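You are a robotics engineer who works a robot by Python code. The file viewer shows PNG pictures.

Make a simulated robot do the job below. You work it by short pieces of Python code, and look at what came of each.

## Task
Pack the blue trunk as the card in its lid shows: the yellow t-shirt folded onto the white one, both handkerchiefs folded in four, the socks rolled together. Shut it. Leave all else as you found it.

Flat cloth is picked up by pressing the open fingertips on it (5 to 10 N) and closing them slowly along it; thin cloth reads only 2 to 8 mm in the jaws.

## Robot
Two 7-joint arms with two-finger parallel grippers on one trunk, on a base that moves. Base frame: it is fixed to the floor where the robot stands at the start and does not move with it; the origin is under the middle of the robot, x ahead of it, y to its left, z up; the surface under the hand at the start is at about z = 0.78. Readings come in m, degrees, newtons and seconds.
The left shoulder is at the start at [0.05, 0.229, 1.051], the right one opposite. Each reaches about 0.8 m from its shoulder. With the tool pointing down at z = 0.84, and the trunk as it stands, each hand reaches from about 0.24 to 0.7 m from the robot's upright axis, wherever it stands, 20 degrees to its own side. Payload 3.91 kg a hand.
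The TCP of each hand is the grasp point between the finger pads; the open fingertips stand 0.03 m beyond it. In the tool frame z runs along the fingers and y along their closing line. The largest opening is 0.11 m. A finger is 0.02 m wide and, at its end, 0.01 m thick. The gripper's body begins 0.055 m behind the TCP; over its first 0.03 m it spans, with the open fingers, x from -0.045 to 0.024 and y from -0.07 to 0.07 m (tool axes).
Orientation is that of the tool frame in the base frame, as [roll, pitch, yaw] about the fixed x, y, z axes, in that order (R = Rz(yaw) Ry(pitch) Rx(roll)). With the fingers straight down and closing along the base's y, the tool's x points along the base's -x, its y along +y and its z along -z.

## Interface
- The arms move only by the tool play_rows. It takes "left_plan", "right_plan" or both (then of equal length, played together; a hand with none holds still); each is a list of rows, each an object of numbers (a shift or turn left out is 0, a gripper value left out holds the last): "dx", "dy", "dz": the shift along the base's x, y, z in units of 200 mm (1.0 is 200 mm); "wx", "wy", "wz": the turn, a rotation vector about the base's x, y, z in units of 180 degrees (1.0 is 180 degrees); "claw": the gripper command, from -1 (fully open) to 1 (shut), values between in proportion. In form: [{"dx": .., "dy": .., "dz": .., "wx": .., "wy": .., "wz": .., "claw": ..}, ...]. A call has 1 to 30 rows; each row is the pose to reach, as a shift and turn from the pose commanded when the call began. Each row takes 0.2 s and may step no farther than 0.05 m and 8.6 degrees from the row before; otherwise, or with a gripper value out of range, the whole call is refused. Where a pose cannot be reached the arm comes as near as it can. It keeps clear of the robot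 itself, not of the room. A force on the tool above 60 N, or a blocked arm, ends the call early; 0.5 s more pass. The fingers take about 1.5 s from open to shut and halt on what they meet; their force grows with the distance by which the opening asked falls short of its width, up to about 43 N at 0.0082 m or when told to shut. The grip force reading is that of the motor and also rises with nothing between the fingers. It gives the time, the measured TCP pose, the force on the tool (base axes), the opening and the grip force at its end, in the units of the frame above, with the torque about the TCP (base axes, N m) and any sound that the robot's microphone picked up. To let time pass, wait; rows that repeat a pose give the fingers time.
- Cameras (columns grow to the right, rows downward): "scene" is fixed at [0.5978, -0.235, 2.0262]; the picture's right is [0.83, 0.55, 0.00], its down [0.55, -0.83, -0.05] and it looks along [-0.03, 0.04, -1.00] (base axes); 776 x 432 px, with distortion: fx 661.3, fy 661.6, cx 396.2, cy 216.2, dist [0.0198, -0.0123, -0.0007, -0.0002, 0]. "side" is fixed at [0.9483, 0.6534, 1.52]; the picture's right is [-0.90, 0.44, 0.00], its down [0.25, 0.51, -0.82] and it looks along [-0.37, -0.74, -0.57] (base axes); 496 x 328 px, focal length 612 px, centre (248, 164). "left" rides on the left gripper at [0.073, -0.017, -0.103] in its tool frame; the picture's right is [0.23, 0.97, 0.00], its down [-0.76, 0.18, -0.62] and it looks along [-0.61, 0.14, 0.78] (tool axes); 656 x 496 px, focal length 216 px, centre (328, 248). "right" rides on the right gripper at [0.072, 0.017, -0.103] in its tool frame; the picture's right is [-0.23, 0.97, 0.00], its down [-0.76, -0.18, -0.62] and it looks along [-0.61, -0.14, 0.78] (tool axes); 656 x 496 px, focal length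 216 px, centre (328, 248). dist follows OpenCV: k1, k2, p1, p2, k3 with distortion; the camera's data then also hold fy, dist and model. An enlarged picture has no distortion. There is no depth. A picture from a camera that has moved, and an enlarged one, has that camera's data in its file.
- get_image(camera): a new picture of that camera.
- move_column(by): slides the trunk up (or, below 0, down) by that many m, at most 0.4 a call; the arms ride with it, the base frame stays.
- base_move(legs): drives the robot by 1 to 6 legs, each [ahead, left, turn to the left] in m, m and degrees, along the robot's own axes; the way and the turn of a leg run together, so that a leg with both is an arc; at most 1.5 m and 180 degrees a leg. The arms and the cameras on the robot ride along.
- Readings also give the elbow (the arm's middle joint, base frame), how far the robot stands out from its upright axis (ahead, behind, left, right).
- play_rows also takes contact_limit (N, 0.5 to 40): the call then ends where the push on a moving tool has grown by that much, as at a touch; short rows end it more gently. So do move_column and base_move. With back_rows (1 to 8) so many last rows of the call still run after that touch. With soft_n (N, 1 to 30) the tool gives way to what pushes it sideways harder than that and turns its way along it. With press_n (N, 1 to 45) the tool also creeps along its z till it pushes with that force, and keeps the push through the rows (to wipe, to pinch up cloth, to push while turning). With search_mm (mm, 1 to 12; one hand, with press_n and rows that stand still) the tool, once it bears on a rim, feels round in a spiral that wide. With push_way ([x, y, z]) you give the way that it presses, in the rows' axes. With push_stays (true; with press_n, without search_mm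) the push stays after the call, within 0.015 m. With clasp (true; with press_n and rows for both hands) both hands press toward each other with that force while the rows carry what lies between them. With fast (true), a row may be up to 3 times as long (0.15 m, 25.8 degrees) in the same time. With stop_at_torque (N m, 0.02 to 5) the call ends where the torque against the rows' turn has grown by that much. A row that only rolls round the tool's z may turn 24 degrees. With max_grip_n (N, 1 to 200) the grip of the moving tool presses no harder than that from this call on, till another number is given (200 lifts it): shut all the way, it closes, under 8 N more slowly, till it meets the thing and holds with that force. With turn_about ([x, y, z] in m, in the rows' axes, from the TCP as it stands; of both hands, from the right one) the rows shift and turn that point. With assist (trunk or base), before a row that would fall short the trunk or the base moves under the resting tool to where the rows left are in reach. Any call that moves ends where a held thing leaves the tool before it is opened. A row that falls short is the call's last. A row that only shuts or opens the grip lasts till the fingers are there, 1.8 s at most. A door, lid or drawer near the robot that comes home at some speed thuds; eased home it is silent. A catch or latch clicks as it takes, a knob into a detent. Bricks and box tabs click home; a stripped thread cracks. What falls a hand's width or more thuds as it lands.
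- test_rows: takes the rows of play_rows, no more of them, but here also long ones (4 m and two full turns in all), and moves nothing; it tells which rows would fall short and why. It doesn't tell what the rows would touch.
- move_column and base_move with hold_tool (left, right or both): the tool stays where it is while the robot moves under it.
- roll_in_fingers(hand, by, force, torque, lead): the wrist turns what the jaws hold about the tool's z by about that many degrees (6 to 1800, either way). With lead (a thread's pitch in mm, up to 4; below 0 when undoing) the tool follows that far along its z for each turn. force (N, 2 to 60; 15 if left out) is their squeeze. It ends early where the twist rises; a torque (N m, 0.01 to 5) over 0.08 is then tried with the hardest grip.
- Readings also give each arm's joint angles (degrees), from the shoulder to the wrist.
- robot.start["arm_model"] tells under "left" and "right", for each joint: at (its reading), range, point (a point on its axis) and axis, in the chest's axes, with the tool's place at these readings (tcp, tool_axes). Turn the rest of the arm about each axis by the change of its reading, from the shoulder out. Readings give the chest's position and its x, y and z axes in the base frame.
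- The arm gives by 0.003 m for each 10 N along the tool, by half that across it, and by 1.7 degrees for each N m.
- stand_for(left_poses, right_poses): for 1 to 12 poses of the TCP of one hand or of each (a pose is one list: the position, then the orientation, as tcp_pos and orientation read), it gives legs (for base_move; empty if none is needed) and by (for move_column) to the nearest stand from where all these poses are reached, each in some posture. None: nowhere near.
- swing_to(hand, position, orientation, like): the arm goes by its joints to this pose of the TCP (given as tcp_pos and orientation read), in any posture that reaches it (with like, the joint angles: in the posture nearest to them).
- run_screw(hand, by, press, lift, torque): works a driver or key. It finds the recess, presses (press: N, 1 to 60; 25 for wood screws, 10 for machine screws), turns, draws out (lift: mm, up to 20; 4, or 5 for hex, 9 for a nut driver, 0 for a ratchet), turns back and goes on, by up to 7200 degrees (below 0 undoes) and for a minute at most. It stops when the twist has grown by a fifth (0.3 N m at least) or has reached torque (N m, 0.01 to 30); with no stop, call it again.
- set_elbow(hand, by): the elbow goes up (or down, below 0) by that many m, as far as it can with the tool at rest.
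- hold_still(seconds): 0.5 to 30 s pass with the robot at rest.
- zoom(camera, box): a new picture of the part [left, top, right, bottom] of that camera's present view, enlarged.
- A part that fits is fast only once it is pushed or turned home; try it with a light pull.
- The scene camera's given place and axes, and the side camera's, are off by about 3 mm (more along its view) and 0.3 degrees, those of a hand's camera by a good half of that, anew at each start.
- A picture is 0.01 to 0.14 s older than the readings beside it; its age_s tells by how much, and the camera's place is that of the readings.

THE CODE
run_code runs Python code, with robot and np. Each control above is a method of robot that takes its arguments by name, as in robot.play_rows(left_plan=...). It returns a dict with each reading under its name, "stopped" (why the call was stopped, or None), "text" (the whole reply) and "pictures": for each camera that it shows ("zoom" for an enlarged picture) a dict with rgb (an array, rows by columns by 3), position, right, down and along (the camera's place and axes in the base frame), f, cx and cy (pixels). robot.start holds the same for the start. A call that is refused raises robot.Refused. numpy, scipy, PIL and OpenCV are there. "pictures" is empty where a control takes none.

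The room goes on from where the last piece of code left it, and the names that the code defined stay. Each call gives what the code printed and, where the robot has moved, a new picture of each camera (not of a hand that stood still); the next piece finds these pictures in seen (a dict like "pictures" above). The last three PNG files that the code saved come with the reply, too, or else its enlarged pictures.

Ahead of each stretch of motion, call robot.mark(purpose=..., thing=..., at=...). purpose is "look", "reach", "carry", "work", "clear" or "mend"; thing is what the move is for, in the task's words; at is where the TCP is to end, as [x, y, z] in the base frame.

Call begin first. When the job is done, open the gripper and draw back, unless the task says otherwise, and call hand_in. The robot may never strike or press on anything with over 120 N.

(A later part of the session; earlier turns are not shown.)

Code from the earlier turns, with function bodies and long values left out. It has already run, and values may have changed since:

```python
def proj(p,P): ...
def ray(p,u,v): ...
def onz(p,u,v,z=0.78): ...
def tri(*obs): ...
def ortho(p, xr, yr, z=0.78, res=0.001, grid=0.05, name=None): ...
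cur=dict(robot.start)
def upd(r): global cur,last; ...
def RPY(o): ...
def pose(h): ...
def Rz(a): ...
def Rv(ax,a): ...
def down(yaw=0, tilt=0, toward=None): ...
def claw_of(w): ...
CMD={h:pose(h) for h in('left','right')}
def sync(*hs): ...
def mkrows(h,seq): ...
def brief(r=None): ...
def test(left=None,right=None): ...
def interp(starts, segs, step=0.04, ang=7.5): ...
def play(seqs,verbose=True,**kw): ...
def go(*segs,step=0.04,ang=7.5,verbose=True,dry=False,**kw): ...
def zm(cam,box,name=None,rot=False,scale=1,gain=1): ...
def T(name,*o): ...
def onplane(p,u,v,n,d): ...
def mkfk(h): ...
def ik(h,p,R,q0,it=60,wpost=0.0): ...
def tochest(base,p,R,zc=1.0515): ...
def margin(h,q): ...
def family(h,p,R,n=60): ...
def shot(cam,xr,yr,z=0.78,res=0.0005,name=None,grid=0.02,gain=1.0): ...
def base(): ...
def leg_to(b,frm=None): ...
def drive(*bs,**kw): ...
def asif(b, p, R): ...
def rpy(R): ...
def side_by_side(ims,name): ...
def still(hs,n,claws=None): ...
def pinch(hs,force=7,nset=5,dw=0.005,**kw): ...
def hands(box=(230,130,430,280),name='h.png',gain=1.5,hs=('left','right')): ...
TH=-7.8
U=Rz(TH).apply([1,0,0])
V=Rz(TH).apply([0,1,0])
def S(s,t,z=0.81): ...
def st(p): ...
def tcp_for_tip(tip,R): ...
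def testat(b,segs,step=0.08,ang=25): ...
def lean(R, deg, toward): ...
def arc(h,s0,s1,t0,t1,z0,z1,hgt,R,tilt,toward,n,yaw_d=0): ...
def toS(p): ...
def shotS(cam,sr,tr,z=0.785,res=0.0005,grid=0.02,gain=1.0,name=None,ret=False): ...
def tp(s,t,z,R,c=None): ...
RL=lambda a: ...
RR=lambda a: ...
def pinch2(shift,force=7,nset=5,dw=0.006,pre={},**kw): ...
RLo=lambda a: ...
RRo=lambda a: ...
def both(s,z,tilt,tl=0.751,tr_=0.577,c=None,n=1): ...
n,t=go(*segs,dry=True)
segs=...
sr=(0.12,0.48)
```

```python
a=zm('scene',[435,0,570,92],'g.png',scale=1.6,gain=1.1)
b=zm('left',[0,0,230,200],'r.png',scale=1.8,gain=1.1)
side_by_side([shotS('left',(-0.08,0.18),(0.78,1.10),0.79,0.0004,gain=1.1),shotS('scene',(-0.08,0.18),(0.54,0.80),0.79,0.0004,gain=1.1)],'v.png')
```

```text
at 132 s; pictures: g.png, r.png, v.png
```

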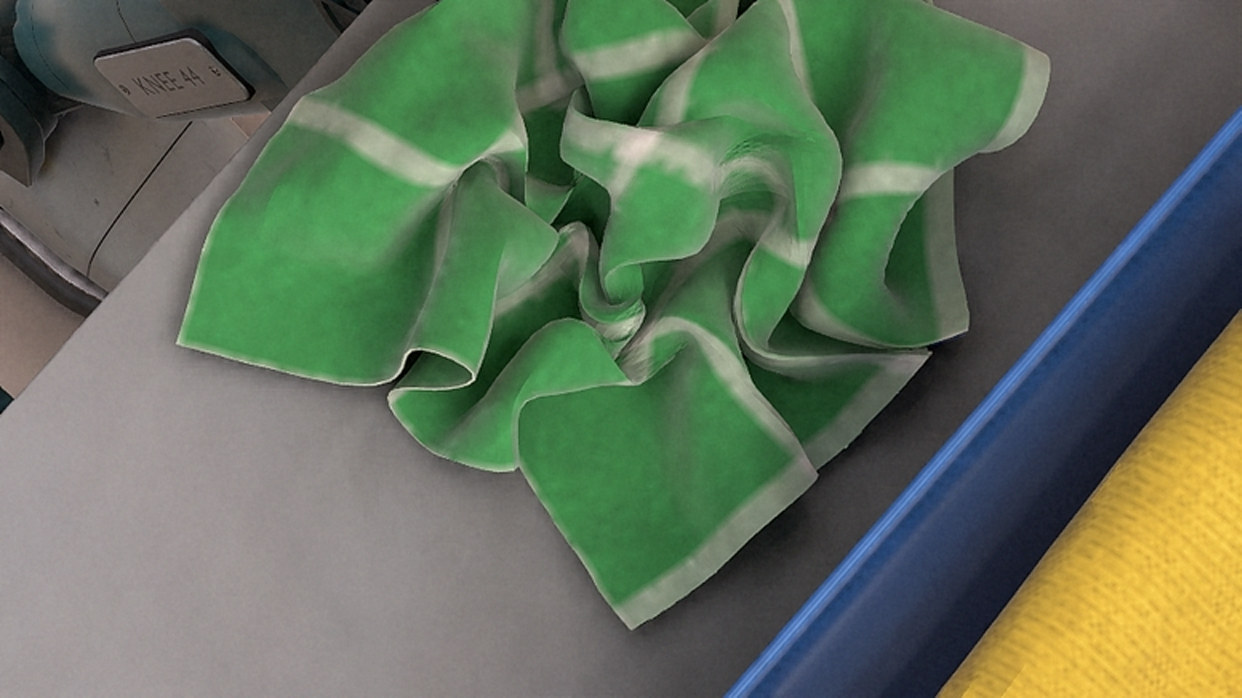

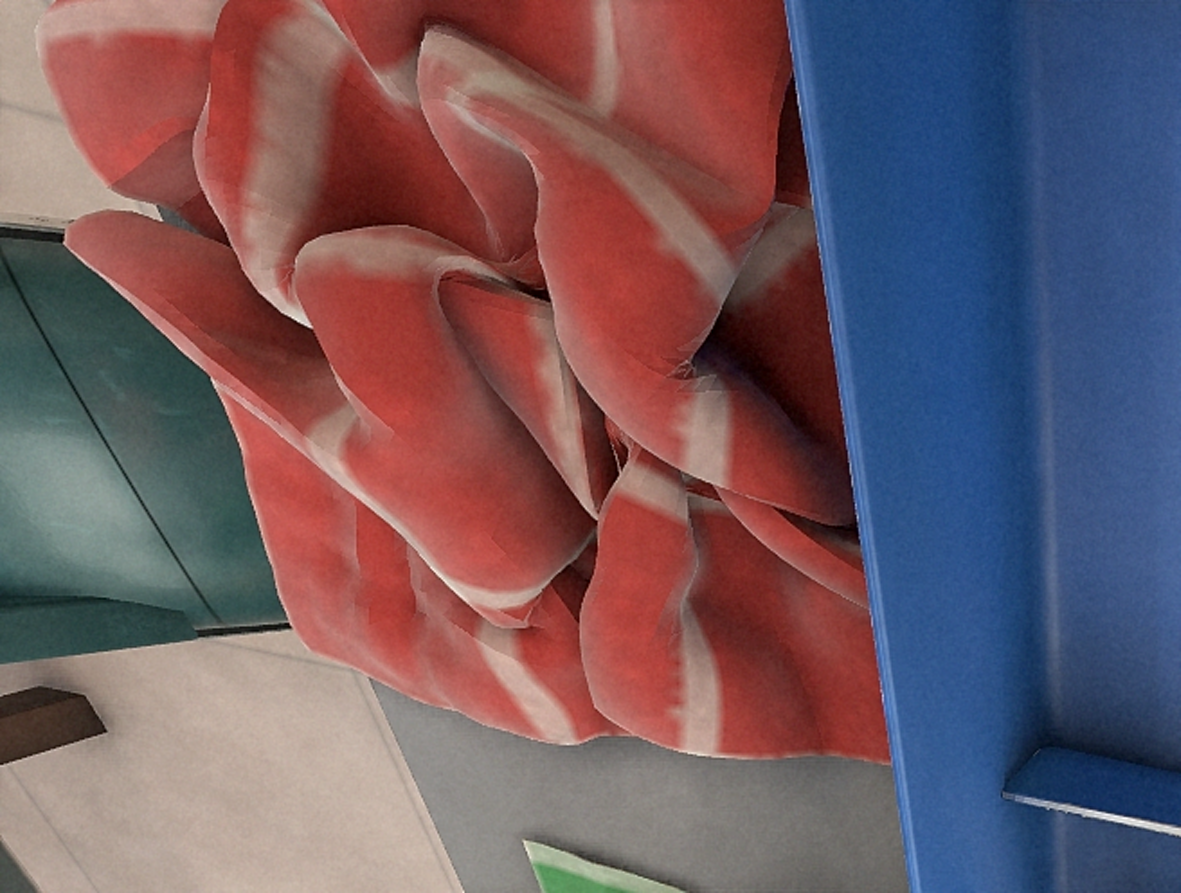

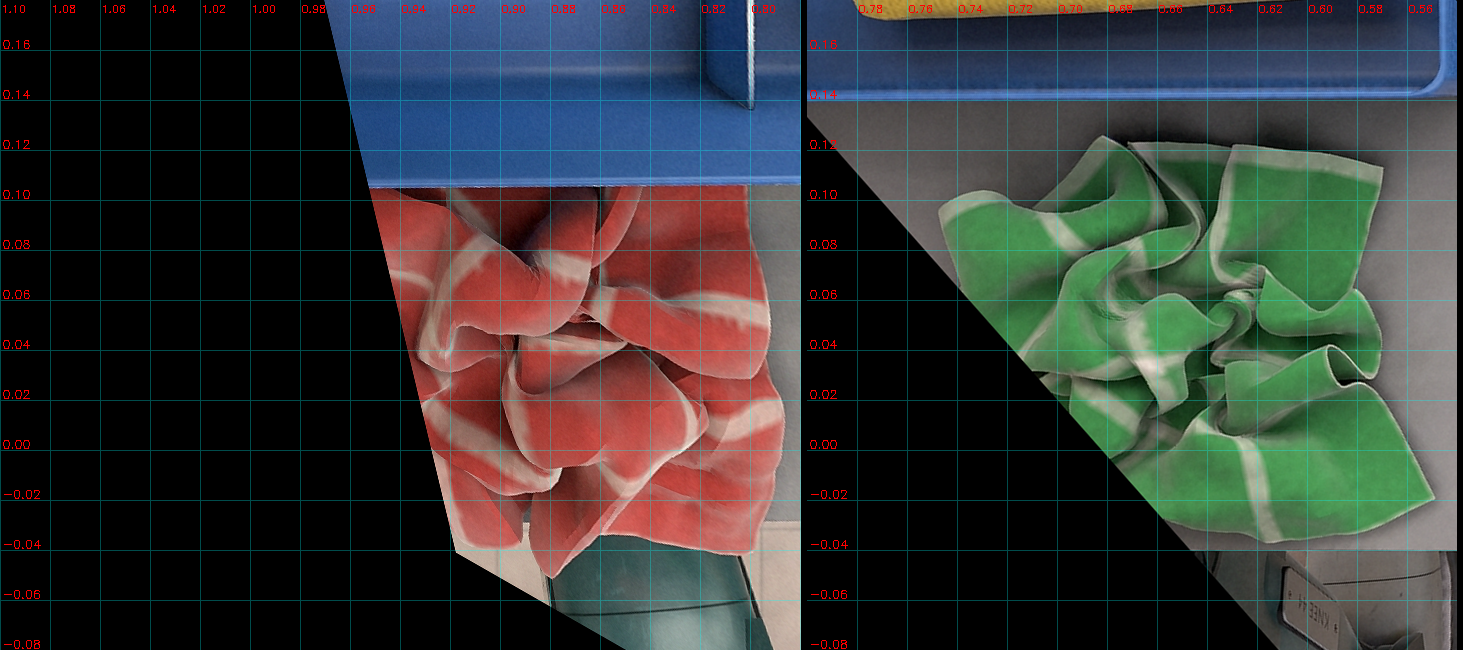

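```python
sync()
def SB(s,t,hd): p=S(s,t,0);return (p[0],p[1],hd)
def testat(b,segs,step=0.08,ang=25,dz=0.0):
    ss=[]
    for s in segs:
        d={}
        for h in('left','right'):
            if h in s:
                p,R=asif(b,s[h][0],s[h][1]);d[h]=(p+[0,0,dz],R)
        ss.append(d)
    return go(*ss,dry=True,step=step,ang=ang)
dz=cur['chest position'][2]-1.0515
RgL=lean(down(TH+170),6,TH-10);RgR=lean(down(TH+25),14,TH+25)
for b in[SB(-0.24,0.78,-40),SB(-0.24,0.80,-35),SB(-0.25,0.74,-30)]:
    segs=[{'left':tp(0.102,0.589,0.90,RgL),'right':tp(-0.012,0.571,0.90,RgR)},{'left':tp(0.102,0.589,0.78,RgL),'right':tp(-0.012,0.571,0.78,RgR)},
          {'left':tp(0.20,0.55,1.08,down(TH+180)),'right':tp(-0.03,0.55,1.08,down(TH))}]
    print(b,testat(b,segs,dz=dz))
for b in[SB(-0.24,0.25,-40),SB(-0.24,0.22,-30),SB(-0.22,0.20,-22)]:
    f=lambda t,z,a:{'left':tp(0.31,t,z,lean(down(TH+180),a,TH-90)),'right':tp(0.065,t,z,lean(down(TH),a,TH-90))}
    segs=[f(0.27,1.06,0),f(0.2,0.98,0),f(0.1,0.88,0),f(-0.02,0.79,0),f(0.1,0.88,0),f(0.23,0.79,25),f(0.27,0.80,15)]
    print(b,testat(b,segs,dz=dz))
```

```text
(np.float64(0.273578664785611), np.float64(0.39235505295195916), -40) (9, 'every row is in reach')
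(np.float64(0.2762929762342971), np.float64(0.41217000976138807), -35) (10, 'every row is in reach')
(np.float64(0.25824256348352437), np.float64(0.3540822950574444), -30) (10, 'every row is in reach')
(np.float64(0.2016494113954297), np.float64(-0.132741302497906), -40) (19, 'right hand would fall short: row 18, 19 (row 18: joint 2, 6 at its end (1 is at the shoulder); short by 0.02 m and 3.0 degrees; no clear posture reaches the last pose from here; it does with the base 0.0 m ahead and 0.1 to the left; it does with the tool turned by [14.0, 6.0, 0.0] degrees about the base axes; with assist the robot looks for a place from which the rows are in reach)')
(np.float64(0.19757794422240055), np.float64(-0.1624637377120493), -30) (19, 'right hand would fall short: row 18, 19 (row 18: joint 2, 6 at its end (1 is at the shoulder); short by 0.003 m and 0.0 degrees; no clear posture reaches the last pose from here; it does with the base 0.0 m ahead and 0.1 to the left; it does with the tool turned by [8.0, 13.0, -3.0] degrees about the base axes; with assist the robot looks for a place from which the rows are in reach)')
(np.float64(0.21467858958314331), np.float64(-0.18499300597016427), -22) (18, 'every row is in reach')
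at 132 s; pictures: scene, side
```

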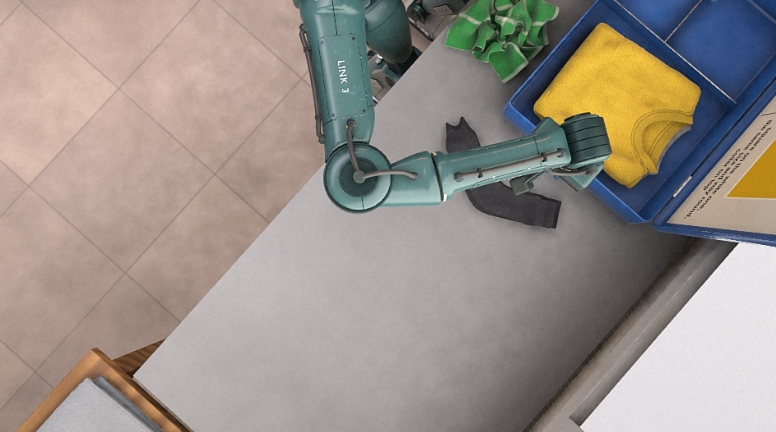

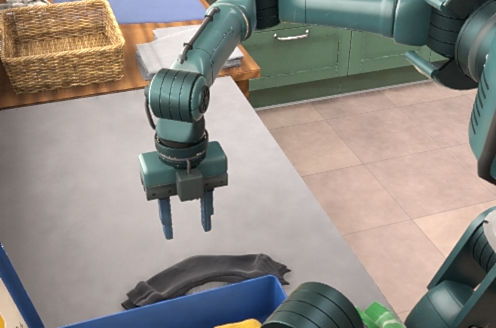

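```python
B=SB(-0.25,0.74,-30)
w=claw_of(0.026)
a=tp(0.095,0.589,0.90,RgL);b=tp(-0.022,0.571,0.88,RgR)
pl,Rl=asif(B,a[0],a[1]);pr,Rr=asif(B,b[0],b[1])
segs=[{'left':(pl+[0,0,dz],Rl,w),'right':(pr+[0,0,dz],Rr,w)}]
n,t=go(*segs,dry=True);print(n,t,st(pl),st(pr))
if 'every row' in t:
    robot.mark(purpose='reach',thing='two corners of the green handkerchief',at=list(a[0]))
    go(*segs,ang=8.4,verbose=False)
    r=upd(robot.move_column(by=-float(dz)));sync();print(r['stopped'])
    drive(B)
    sr,tr=(-0.07,0.17),(0.50,0.78)
    side_by_side([shotS('left',sr,tr,0.783,0.0004,grid=0.02,gain=1.1),shotS('right',sr,tr,0.783,0.0004,grid=0.02,gain=1.1)],'v.png')
```

```text
11 every row is in reach [0.1646 0.6582] [0.0617 0.5919]
None
t 138.6 stopped None base [0.2578, 0.3577, -30.1] chest [0.2588, 0.3538, 1.0546]
  left [0.5779, 0.1563, 0.9294] [-179.6, -5.8, -17.5] F [-0.4, 0.0, 0.2] w 0.026 g 0.0 q [92.5, 13.1, -80.8, 106.2, -90.4, 100.7, 105.2] el [0.7072, 0.419, 1.0708]
  right [0.4557, 0.1521, 0.9089] [179.7, 13.9, -162.8] F [0.1, -0.1, -0.4] w 0.0249 g 0.1 q [94.8, 37.9, -83.9, 143.7, 87.7, -84.9, 59.3] el [0.321, -0.1491, 1.0779]
at 139 s; pictures: scene, right, left, side, v.png
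```

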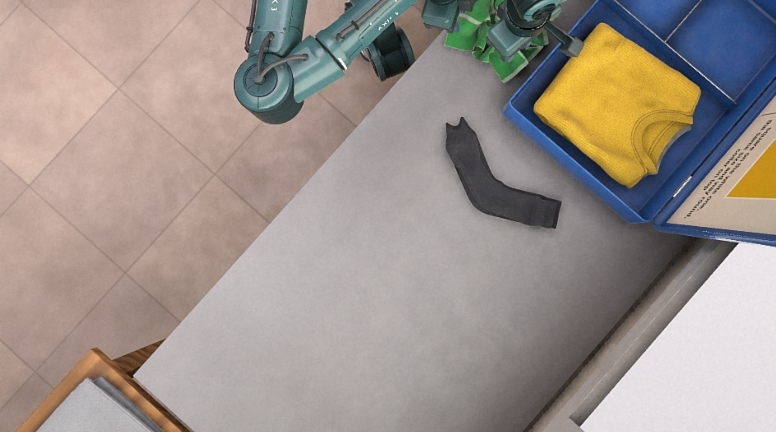

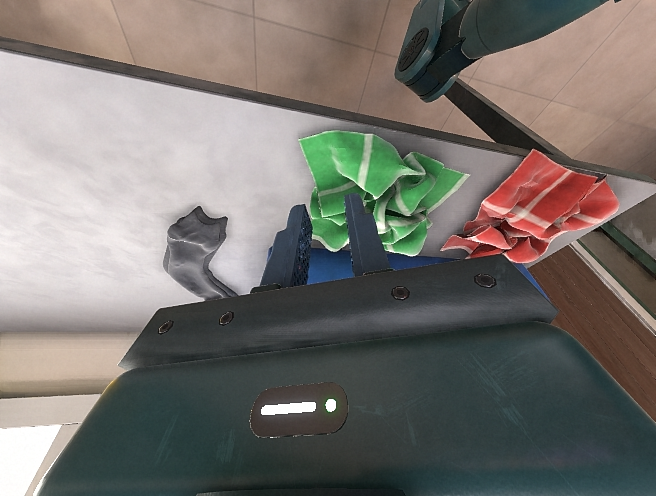

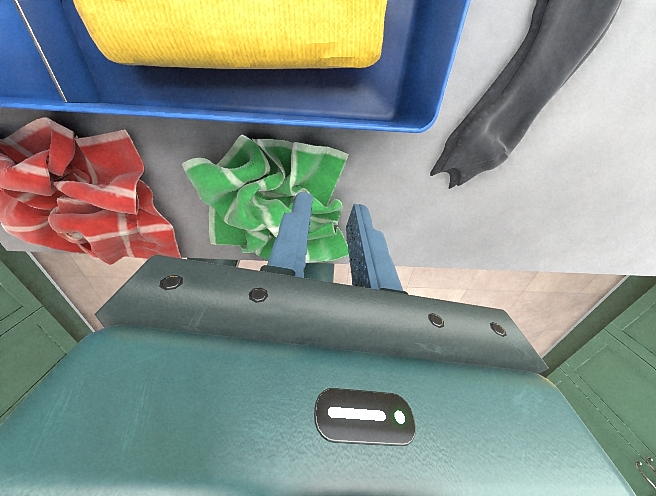

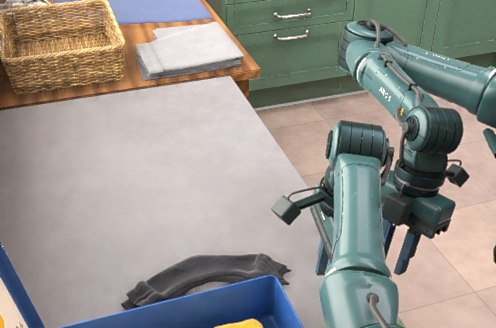

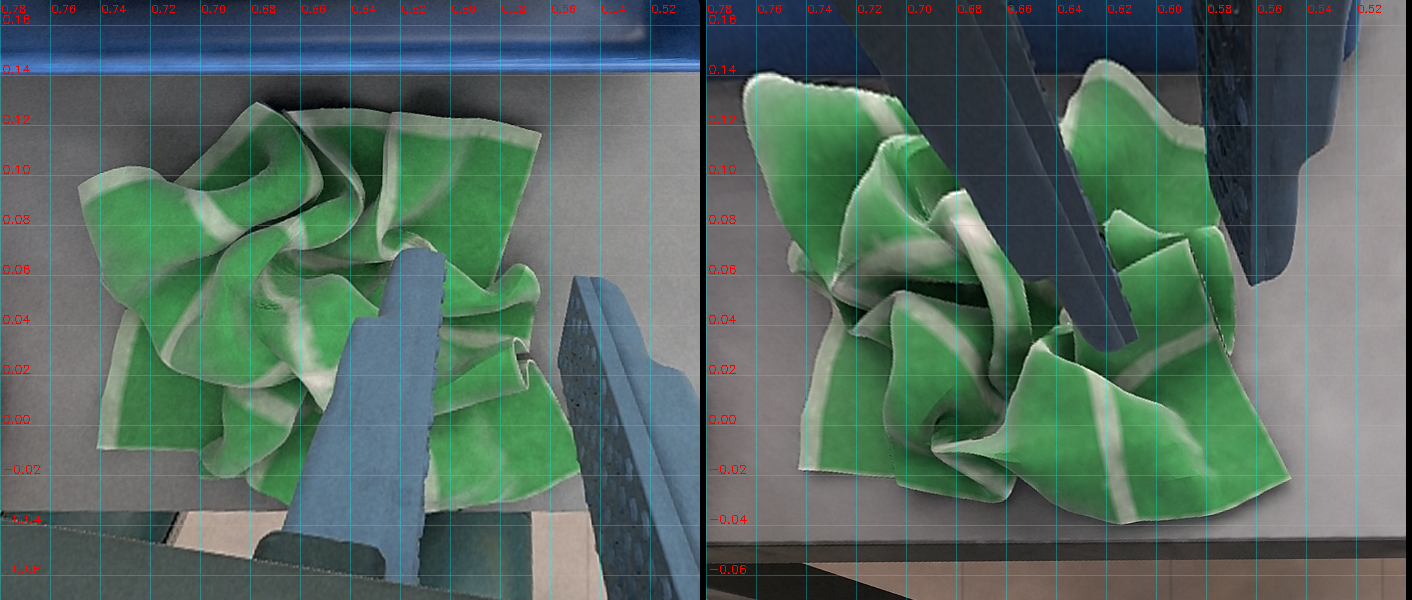

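```python
sync()
segs=[{'left':tp(0.105,0.5837,0.82,RgL),'right':tp(-0.0131,0.568,0.825,RgR)},{'left':tp(0.1065,0.5837,0.785,RgL),'right':tp(-0.0131,0.568,0.792,RgR),'n':3}]
n,t=go(*segs,dry=True);print(n,t)
if 'every row' in t:
    go(*segs)
    hands((230,130,430,280),gain=1.2)
```

```text
6 every row is in reach
t 140.8 stopped None base [0.2577, 0.3579, -30.1] chest [0.2587, 0.3541, 1.0546]
  left [0.5873, 0.152, 0.8153] [-179.8, -6.2, -18.1] F [-0.6, 0.0, 0.2] w 0.026 g 0.1 q [82.0, 14.0, -91.1, 105.1, -104.3, 90.7, 103.2] el [0.706, 0.4241, 1.0121]
  right [0.4626, 0.149, 0.8219] [-180.0, 14.1, -162.8] F [0.4, -0.2, -0.1] w 0.0249 g 0.1 q [82.9, 38.1, -96.2, 142.1, 66.2, -80.4, 58.5] el [0.32, -0.1482, 1.0209]
at 141 s; pictures: scene, right, left, side, h.png
```

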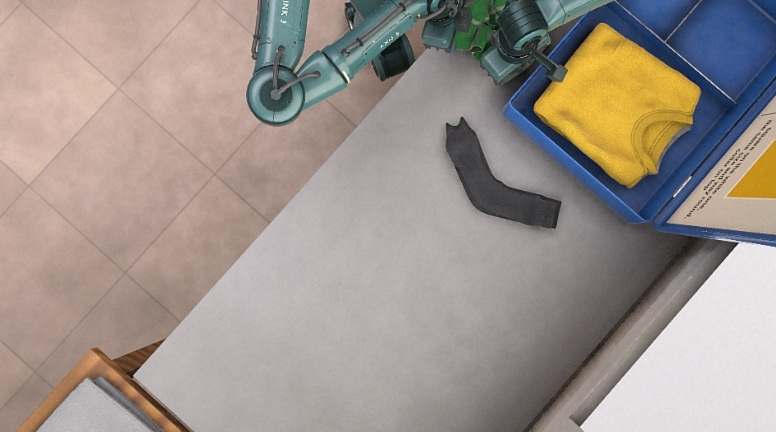

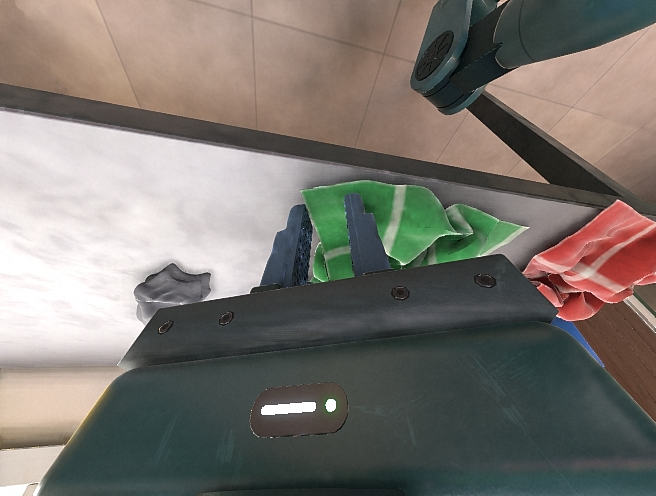

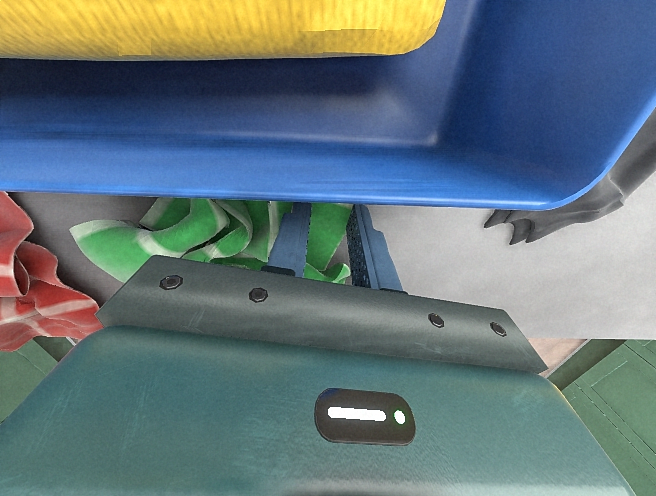

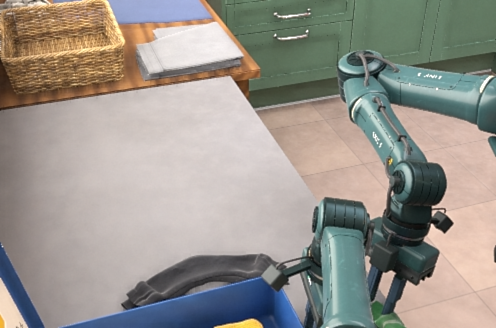

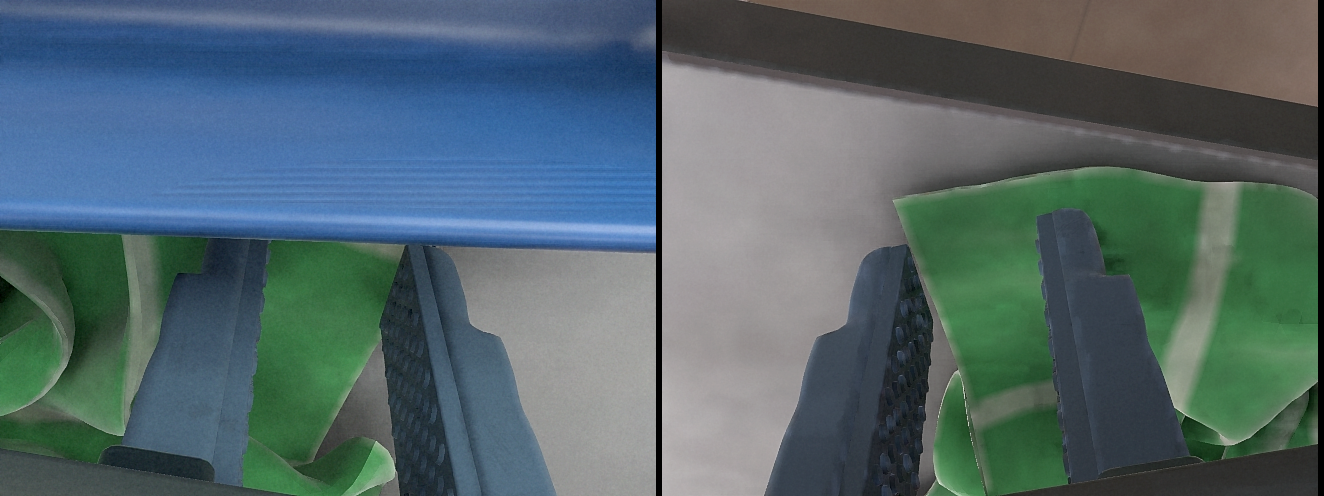

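```python
r=pinch2({'left':[0,0,0],'right':[0,0,0]},6,nset=7,dw=0.0065,pre={'left':0.003*V,'right':0.004*V-0.002*U})
hands((230,130,430,280),gain=1.2)
```

```text
t 149.5 stopped None base [0.2577, 0.3579, -30.1] chest [0.2582, 0.3544, 1.0546]
  left [0.5888, 0.1546, 0.8093] [-180.0, -6.1, -18.1] F [-0.3, 1.1, 7.2] w 0.0 g 29.3 q [81.2, 14.7, -91.4, 105.4, -105.0, 90.1, 102.9] el [0.7071, 0.4281, 1.008]
  right [0.4642, 0.1547, 0.8148] [-179.8, 14.0, -162.6] F [-0.8, -0.8, 4.8] w 0.0081 g 7.6 q [81.7, 36.5, -96.9, 141.4, 64.4, -80.7, 59.4] el [0.3259, -0.1438, 1.0139]
at 150 s; pictures: scene, right, left, side, h.png
```

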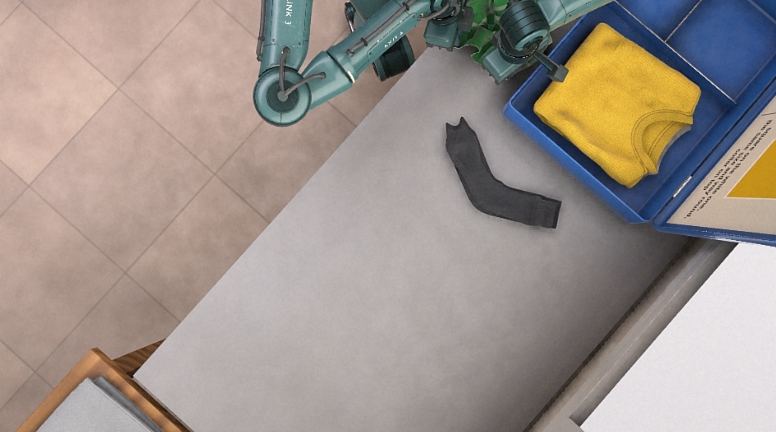

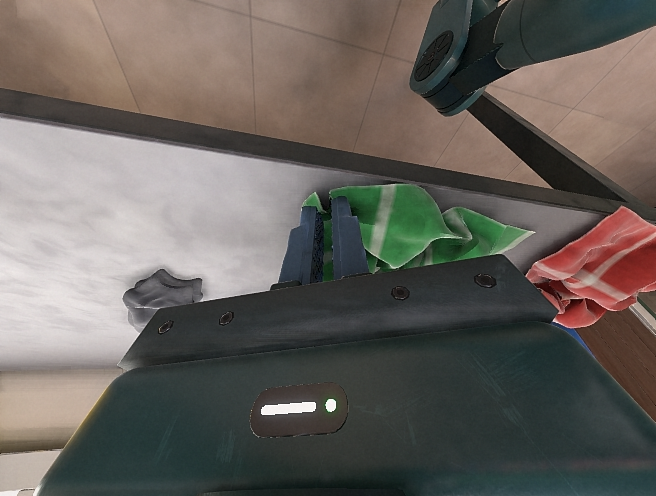

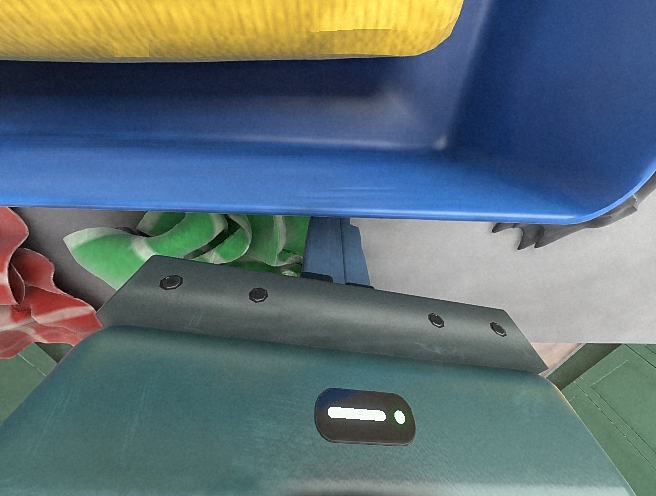

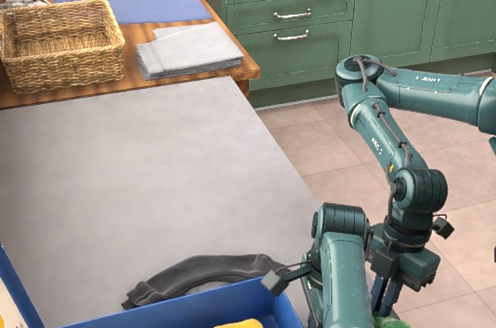

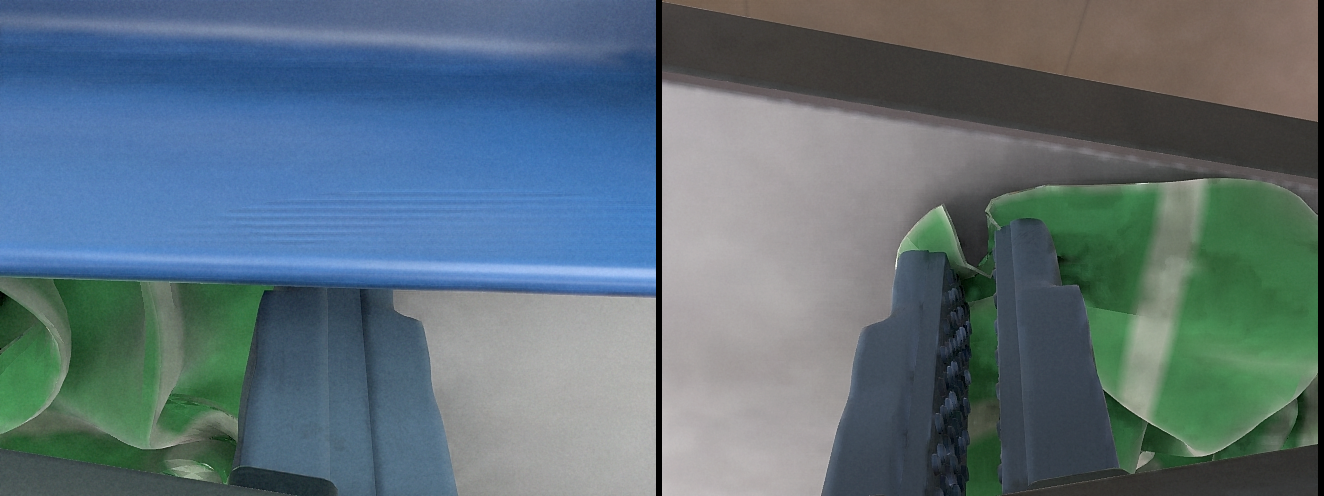

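```python
pl,pr=CMD['left'][0].copy(),CMD['right'][0].copy()
robot.mark(purpose='carry',thing='the green handkerchief, to spread it on the table',at=list(S(0.2,0.55,1.10)))
r=go({'left':(pl+[0,0,0.002],),'right':(pr+[0,0,0.002],),'n':1},{'left':(None,),'right':(None,),'n':3})
print(r['text'][-600:])
hands((230,130,430,280),gain=1.2)
```

```text
t 150.4 stopped None base [0.2577, 0.3579, -30.1] chest [0.2584, 0.3542, 1.0546]
  left [0.5888, 0.1546, 0.8094] [-180.0, -6.0, -18.1] F [-0.3, 0.1, 2.9] w 0.0 g 29.0 q [81.3, 14.7, -91.4, 105.4, -104.9, 90.1, 102.9] el [0.7071, 0.4281, 1.008]
  right [0.4642, 0.1547, 0.8151] [-179.9, 14.0, -162.7] F [-0.8, -0.4, 3.7] w 0.0076 g 5.1 q [81.7, 36.5, -96.9, 141.4, 64.6, -80.7, 59.4] el [0.3259, -0.144, 1.015]
8, -0.37, 3.62]
right_ft_torque: [0.01, -0.01, 0.01]
right_grip_width: 0.0076
right_grasp_force: 5.1
right_joint angles: [81.7, 36.5, -96.9, 141.4, 64.6, -80.7, 59.4]
right_elbow: [0.3259, -0.144, 1.015]
left joints allow a turn about the tool's z of: [270.0, -80.0]
right joints allow a turn about the tool's z of: [130.0, -270.0]
trunk travel left (down, up): [-0.275, 0.228]
robot x, y, heading: [0.2577, 0.3579, -30.1]
stands out: [0.47, 0.3, 0.34, 0.46]
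chest position: [0.2584, 0.3542, 1.0546]
chest axes: [[0.866, -0.5001, 0.0003], [0.5001, 0.866, 0.0], [-0.0003, 0.0002, 1.0]]
stops so far: 1
at 150 s; pictures: scene, side, h.png
```

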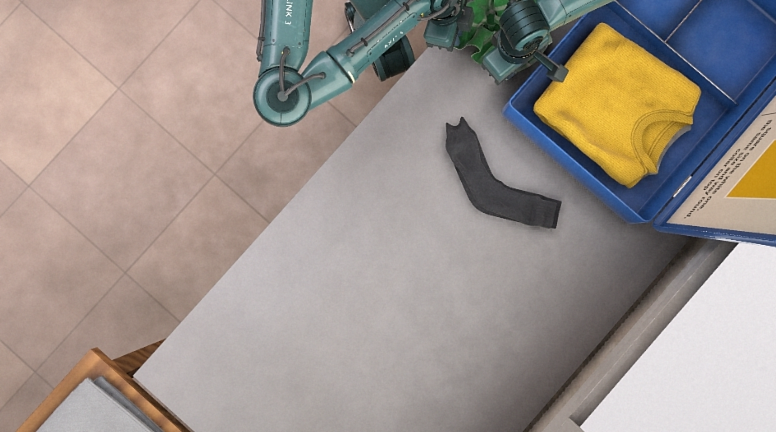

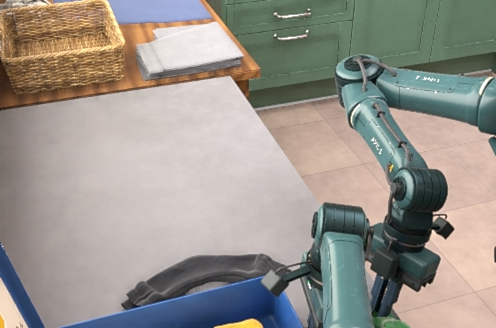

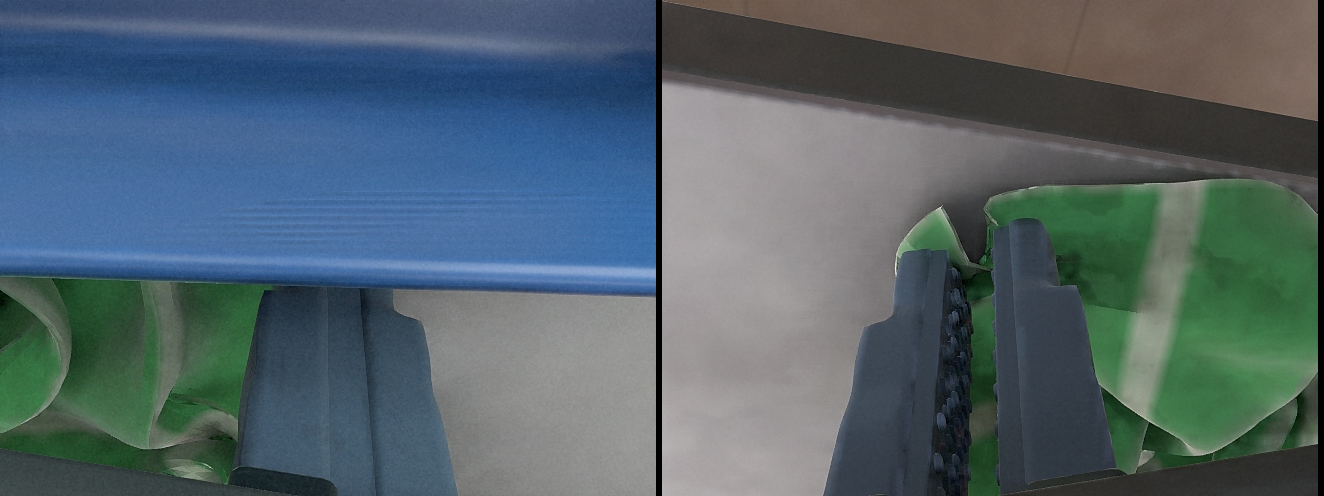

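```python
pr=CMD['right'][0].copy()
r=go({'right':(pr+[0,0,0.0015],),'n':1},{'right':(None,),'n':4})
hands((230,130,430,280),gain=1.2)
```

```text
t 151.5 stopped None base [0.2577, 0.3579, -30.1] chest [0.2585, 0.3542, 1.0546]
  left [0.5888, 0.1546, 0.8094] [-180.0, -6.0, -18.1] F [-0.4, 0.3, 3.2] w 0.0 g 29.7 q [81.3, 14.7, -91.4, 105.4, -104.9, 90.1, 102.9] el [0.7071, 0.4281, 1.008]
  right [0.464, 0.1545, 0.8152] [-179.9, 13.9, -162.6] F [0.1, -0.3, 0.5] w 0.0017 g 35.8 q [81.8, 36.6, -96.8, 141.4, 64.7, -80.8, 59.3] el [0.3259, -0.144, 1.015]
at 152 s; pictures: scene, right, side, h.png
```

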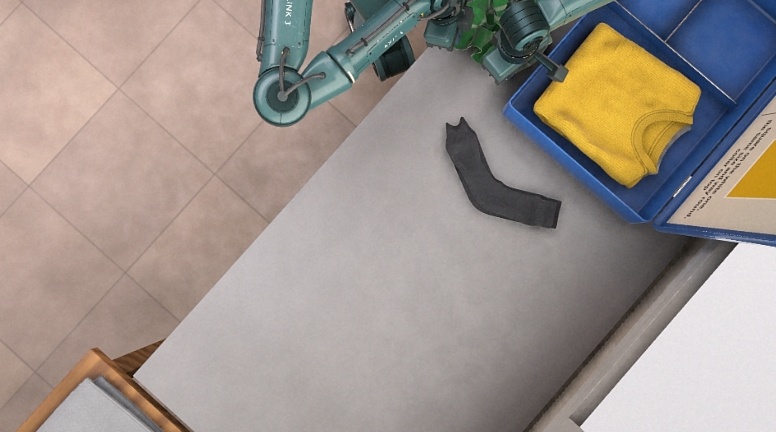

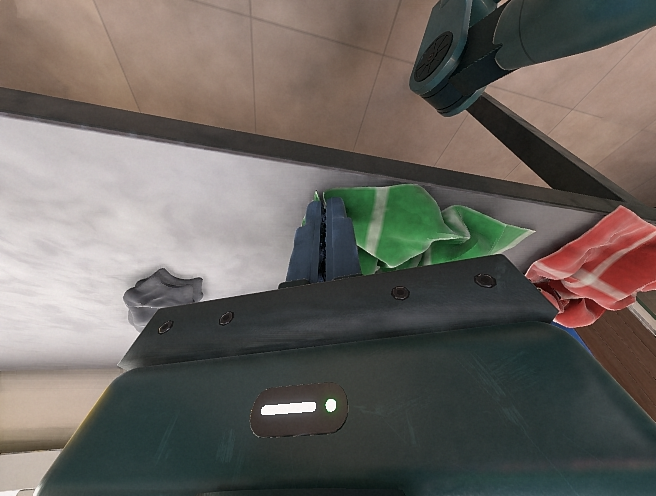

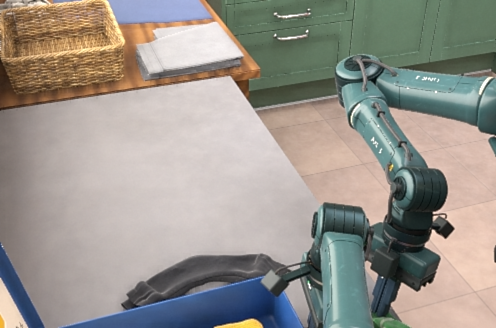

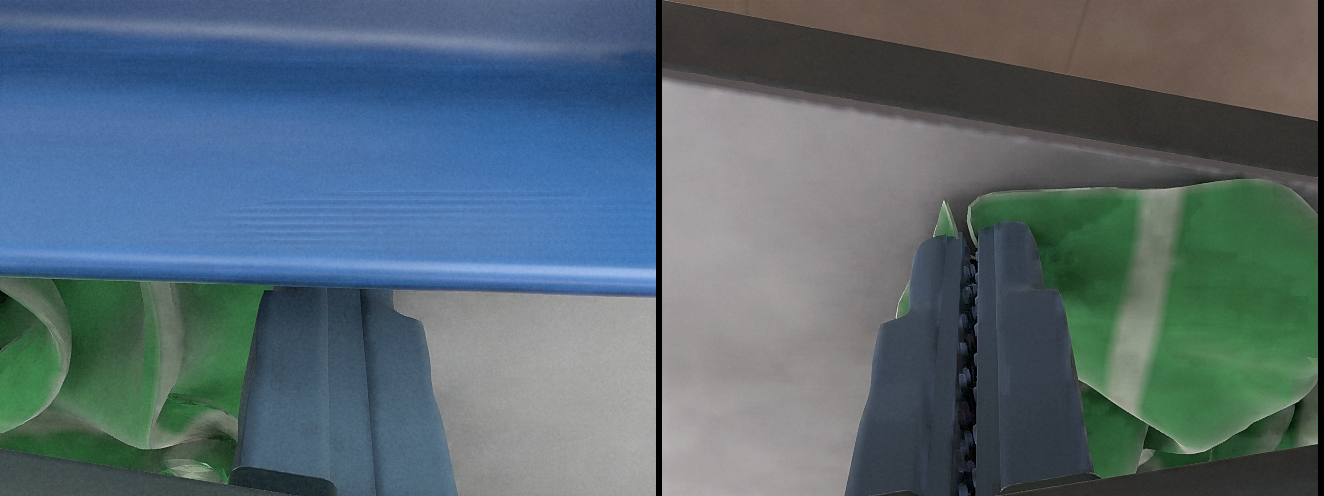

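```python
sync()
go({'left':tp(0.10,0.585,0.835,RgL),'right':tp(-0.015,0.572,0.80,RgR),'n':3})
hands((200,110,460,290),gain=1.2)
```

```text
t 153.1 stopped None base [0.2577, 0.3579, -30.1] chest [0.2586, 0.3541, 1.0546]
  left [0.5808, 0.1543, 0.8634] [-179.9, -5.9, -17.5] F [-0.3, -0.2, 0.3] w 0.0 g 29.4 q [86.0, 13.8, -86.4, 106.9, -98.7, 95.3, 104.9] el [0.7078, 0.4222, 1.035]
  right [0.4612, 0.1527, 0.8292] [-180.0, 14.4, -163.1] F [-0.2, -0.3, -0.2] w 0.0017 g 35.1 q [83.2, 37.4, -94.8, 142.8, 67.2, -81.6, 59.9] el [0.323, -0.1468, 1.023]
at 153 s; pictures: scene, right, left, side, h.png
```

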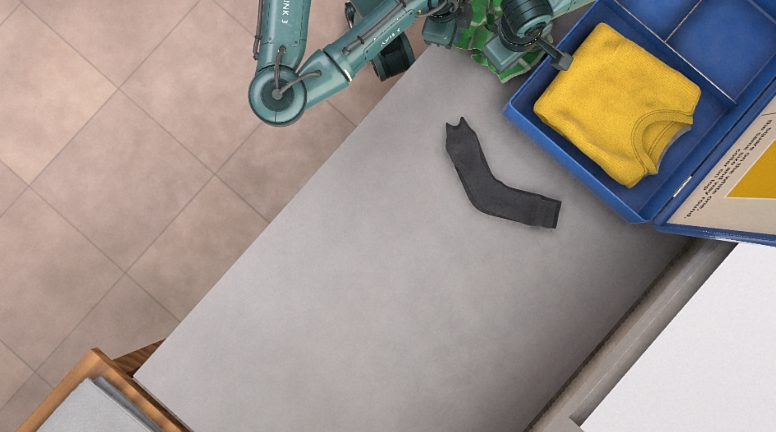

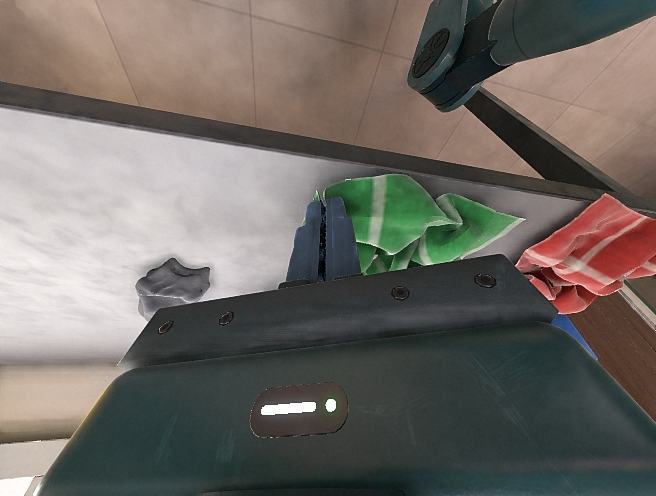

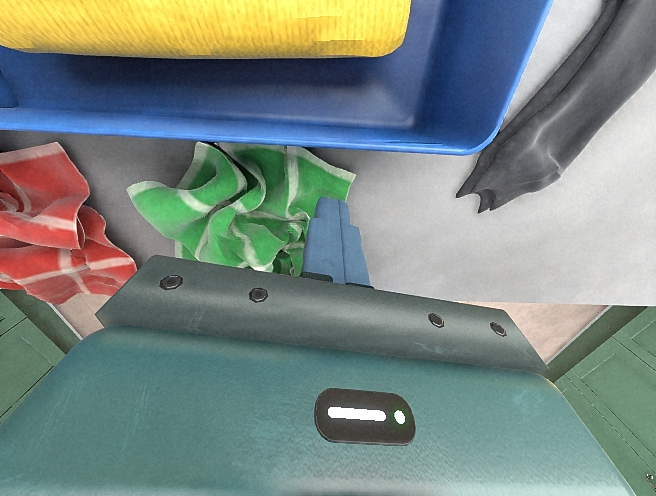

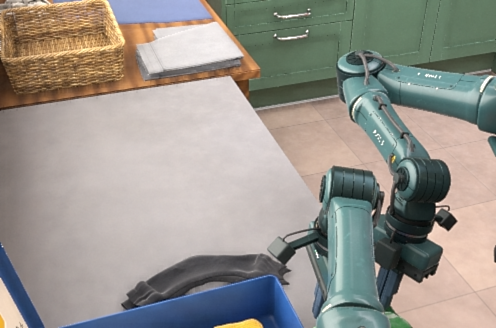

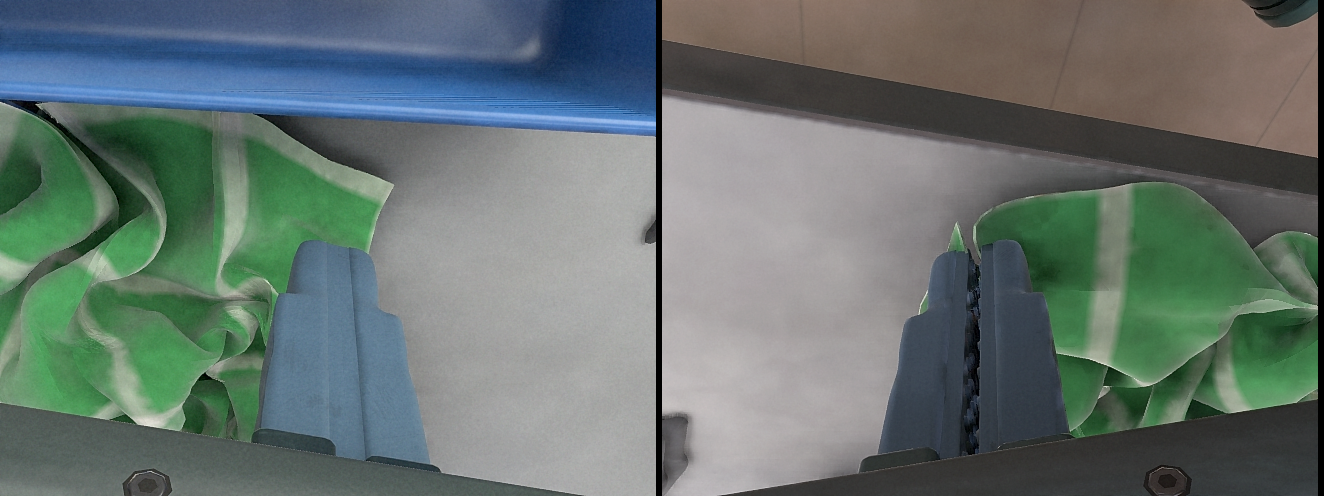

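```python
im,p=shotS('left',(0.02,0.17),(0.52,0.68),0.78,0.0002,grid=0.01,gain=1.1,ret=True,name='v.png')
print(st(pose('left')[0]))
```

```text
[0.0967 0.5858]
at 153 s; pictures: v.png
```

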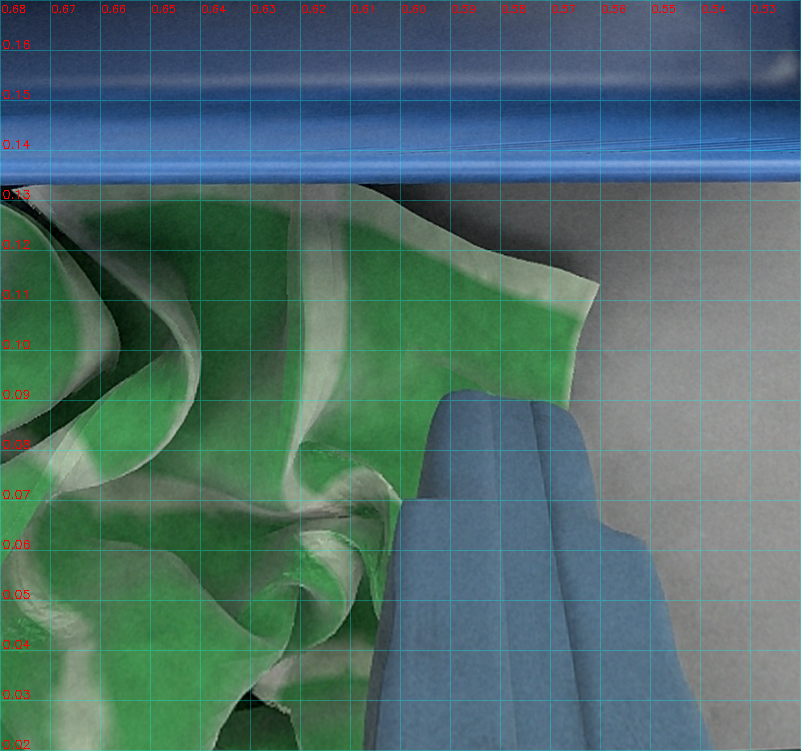

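```python
sync('left')
RgL=lean(down(TH+178),4,TH)
robot.mark(purpose='mend',thing='the far corner of the green handkerchief',at=list(S(0.102,0.589,0.806)))
go({'left':tp(0.101,0.589,0.81,RgL,claw_of(0.036)),'n':3},{'left':tp(0.102,0.589,0.785,RgL),'n':2},verbose=False)
r=play(still(['left'],6),press_n=8)
print(r['left_ft_torque'],st(pose('left')[0]))
hands((230,130,430,280),gain=1.2)
```

```text
t 155.9 stopped None base [0.2577, 0.3579, -30.1] chest [0.2583, 0.3543, 1.0546]
  left [0.585, 0.1572, 0.8088] [180.0, -4.0, -9.8] F [-0.2, 1.4, 8.0] w 0.0356 g 0.0 q [80.3, 14.6, -90.3, 104.8, -103.5, 91.2, 110.3] el [0.7061, 0.4279, 1.0031]
  right [0.4609, 0.1529, 0.8289] [-180.0, 14.4, -163.1] F [-0.2, -0.3, -0.2] w 0.0017 g 35.3 q [83.2, 37.4, -94.9, 142.8, 67.2, -81.6, 59.8] el [0.323, -0.1472, 1.0221]
[0.03, 0.0, 0.0] [0.1005 0.5893]
at 156 s; pictures: scene, left, side, h.png
```

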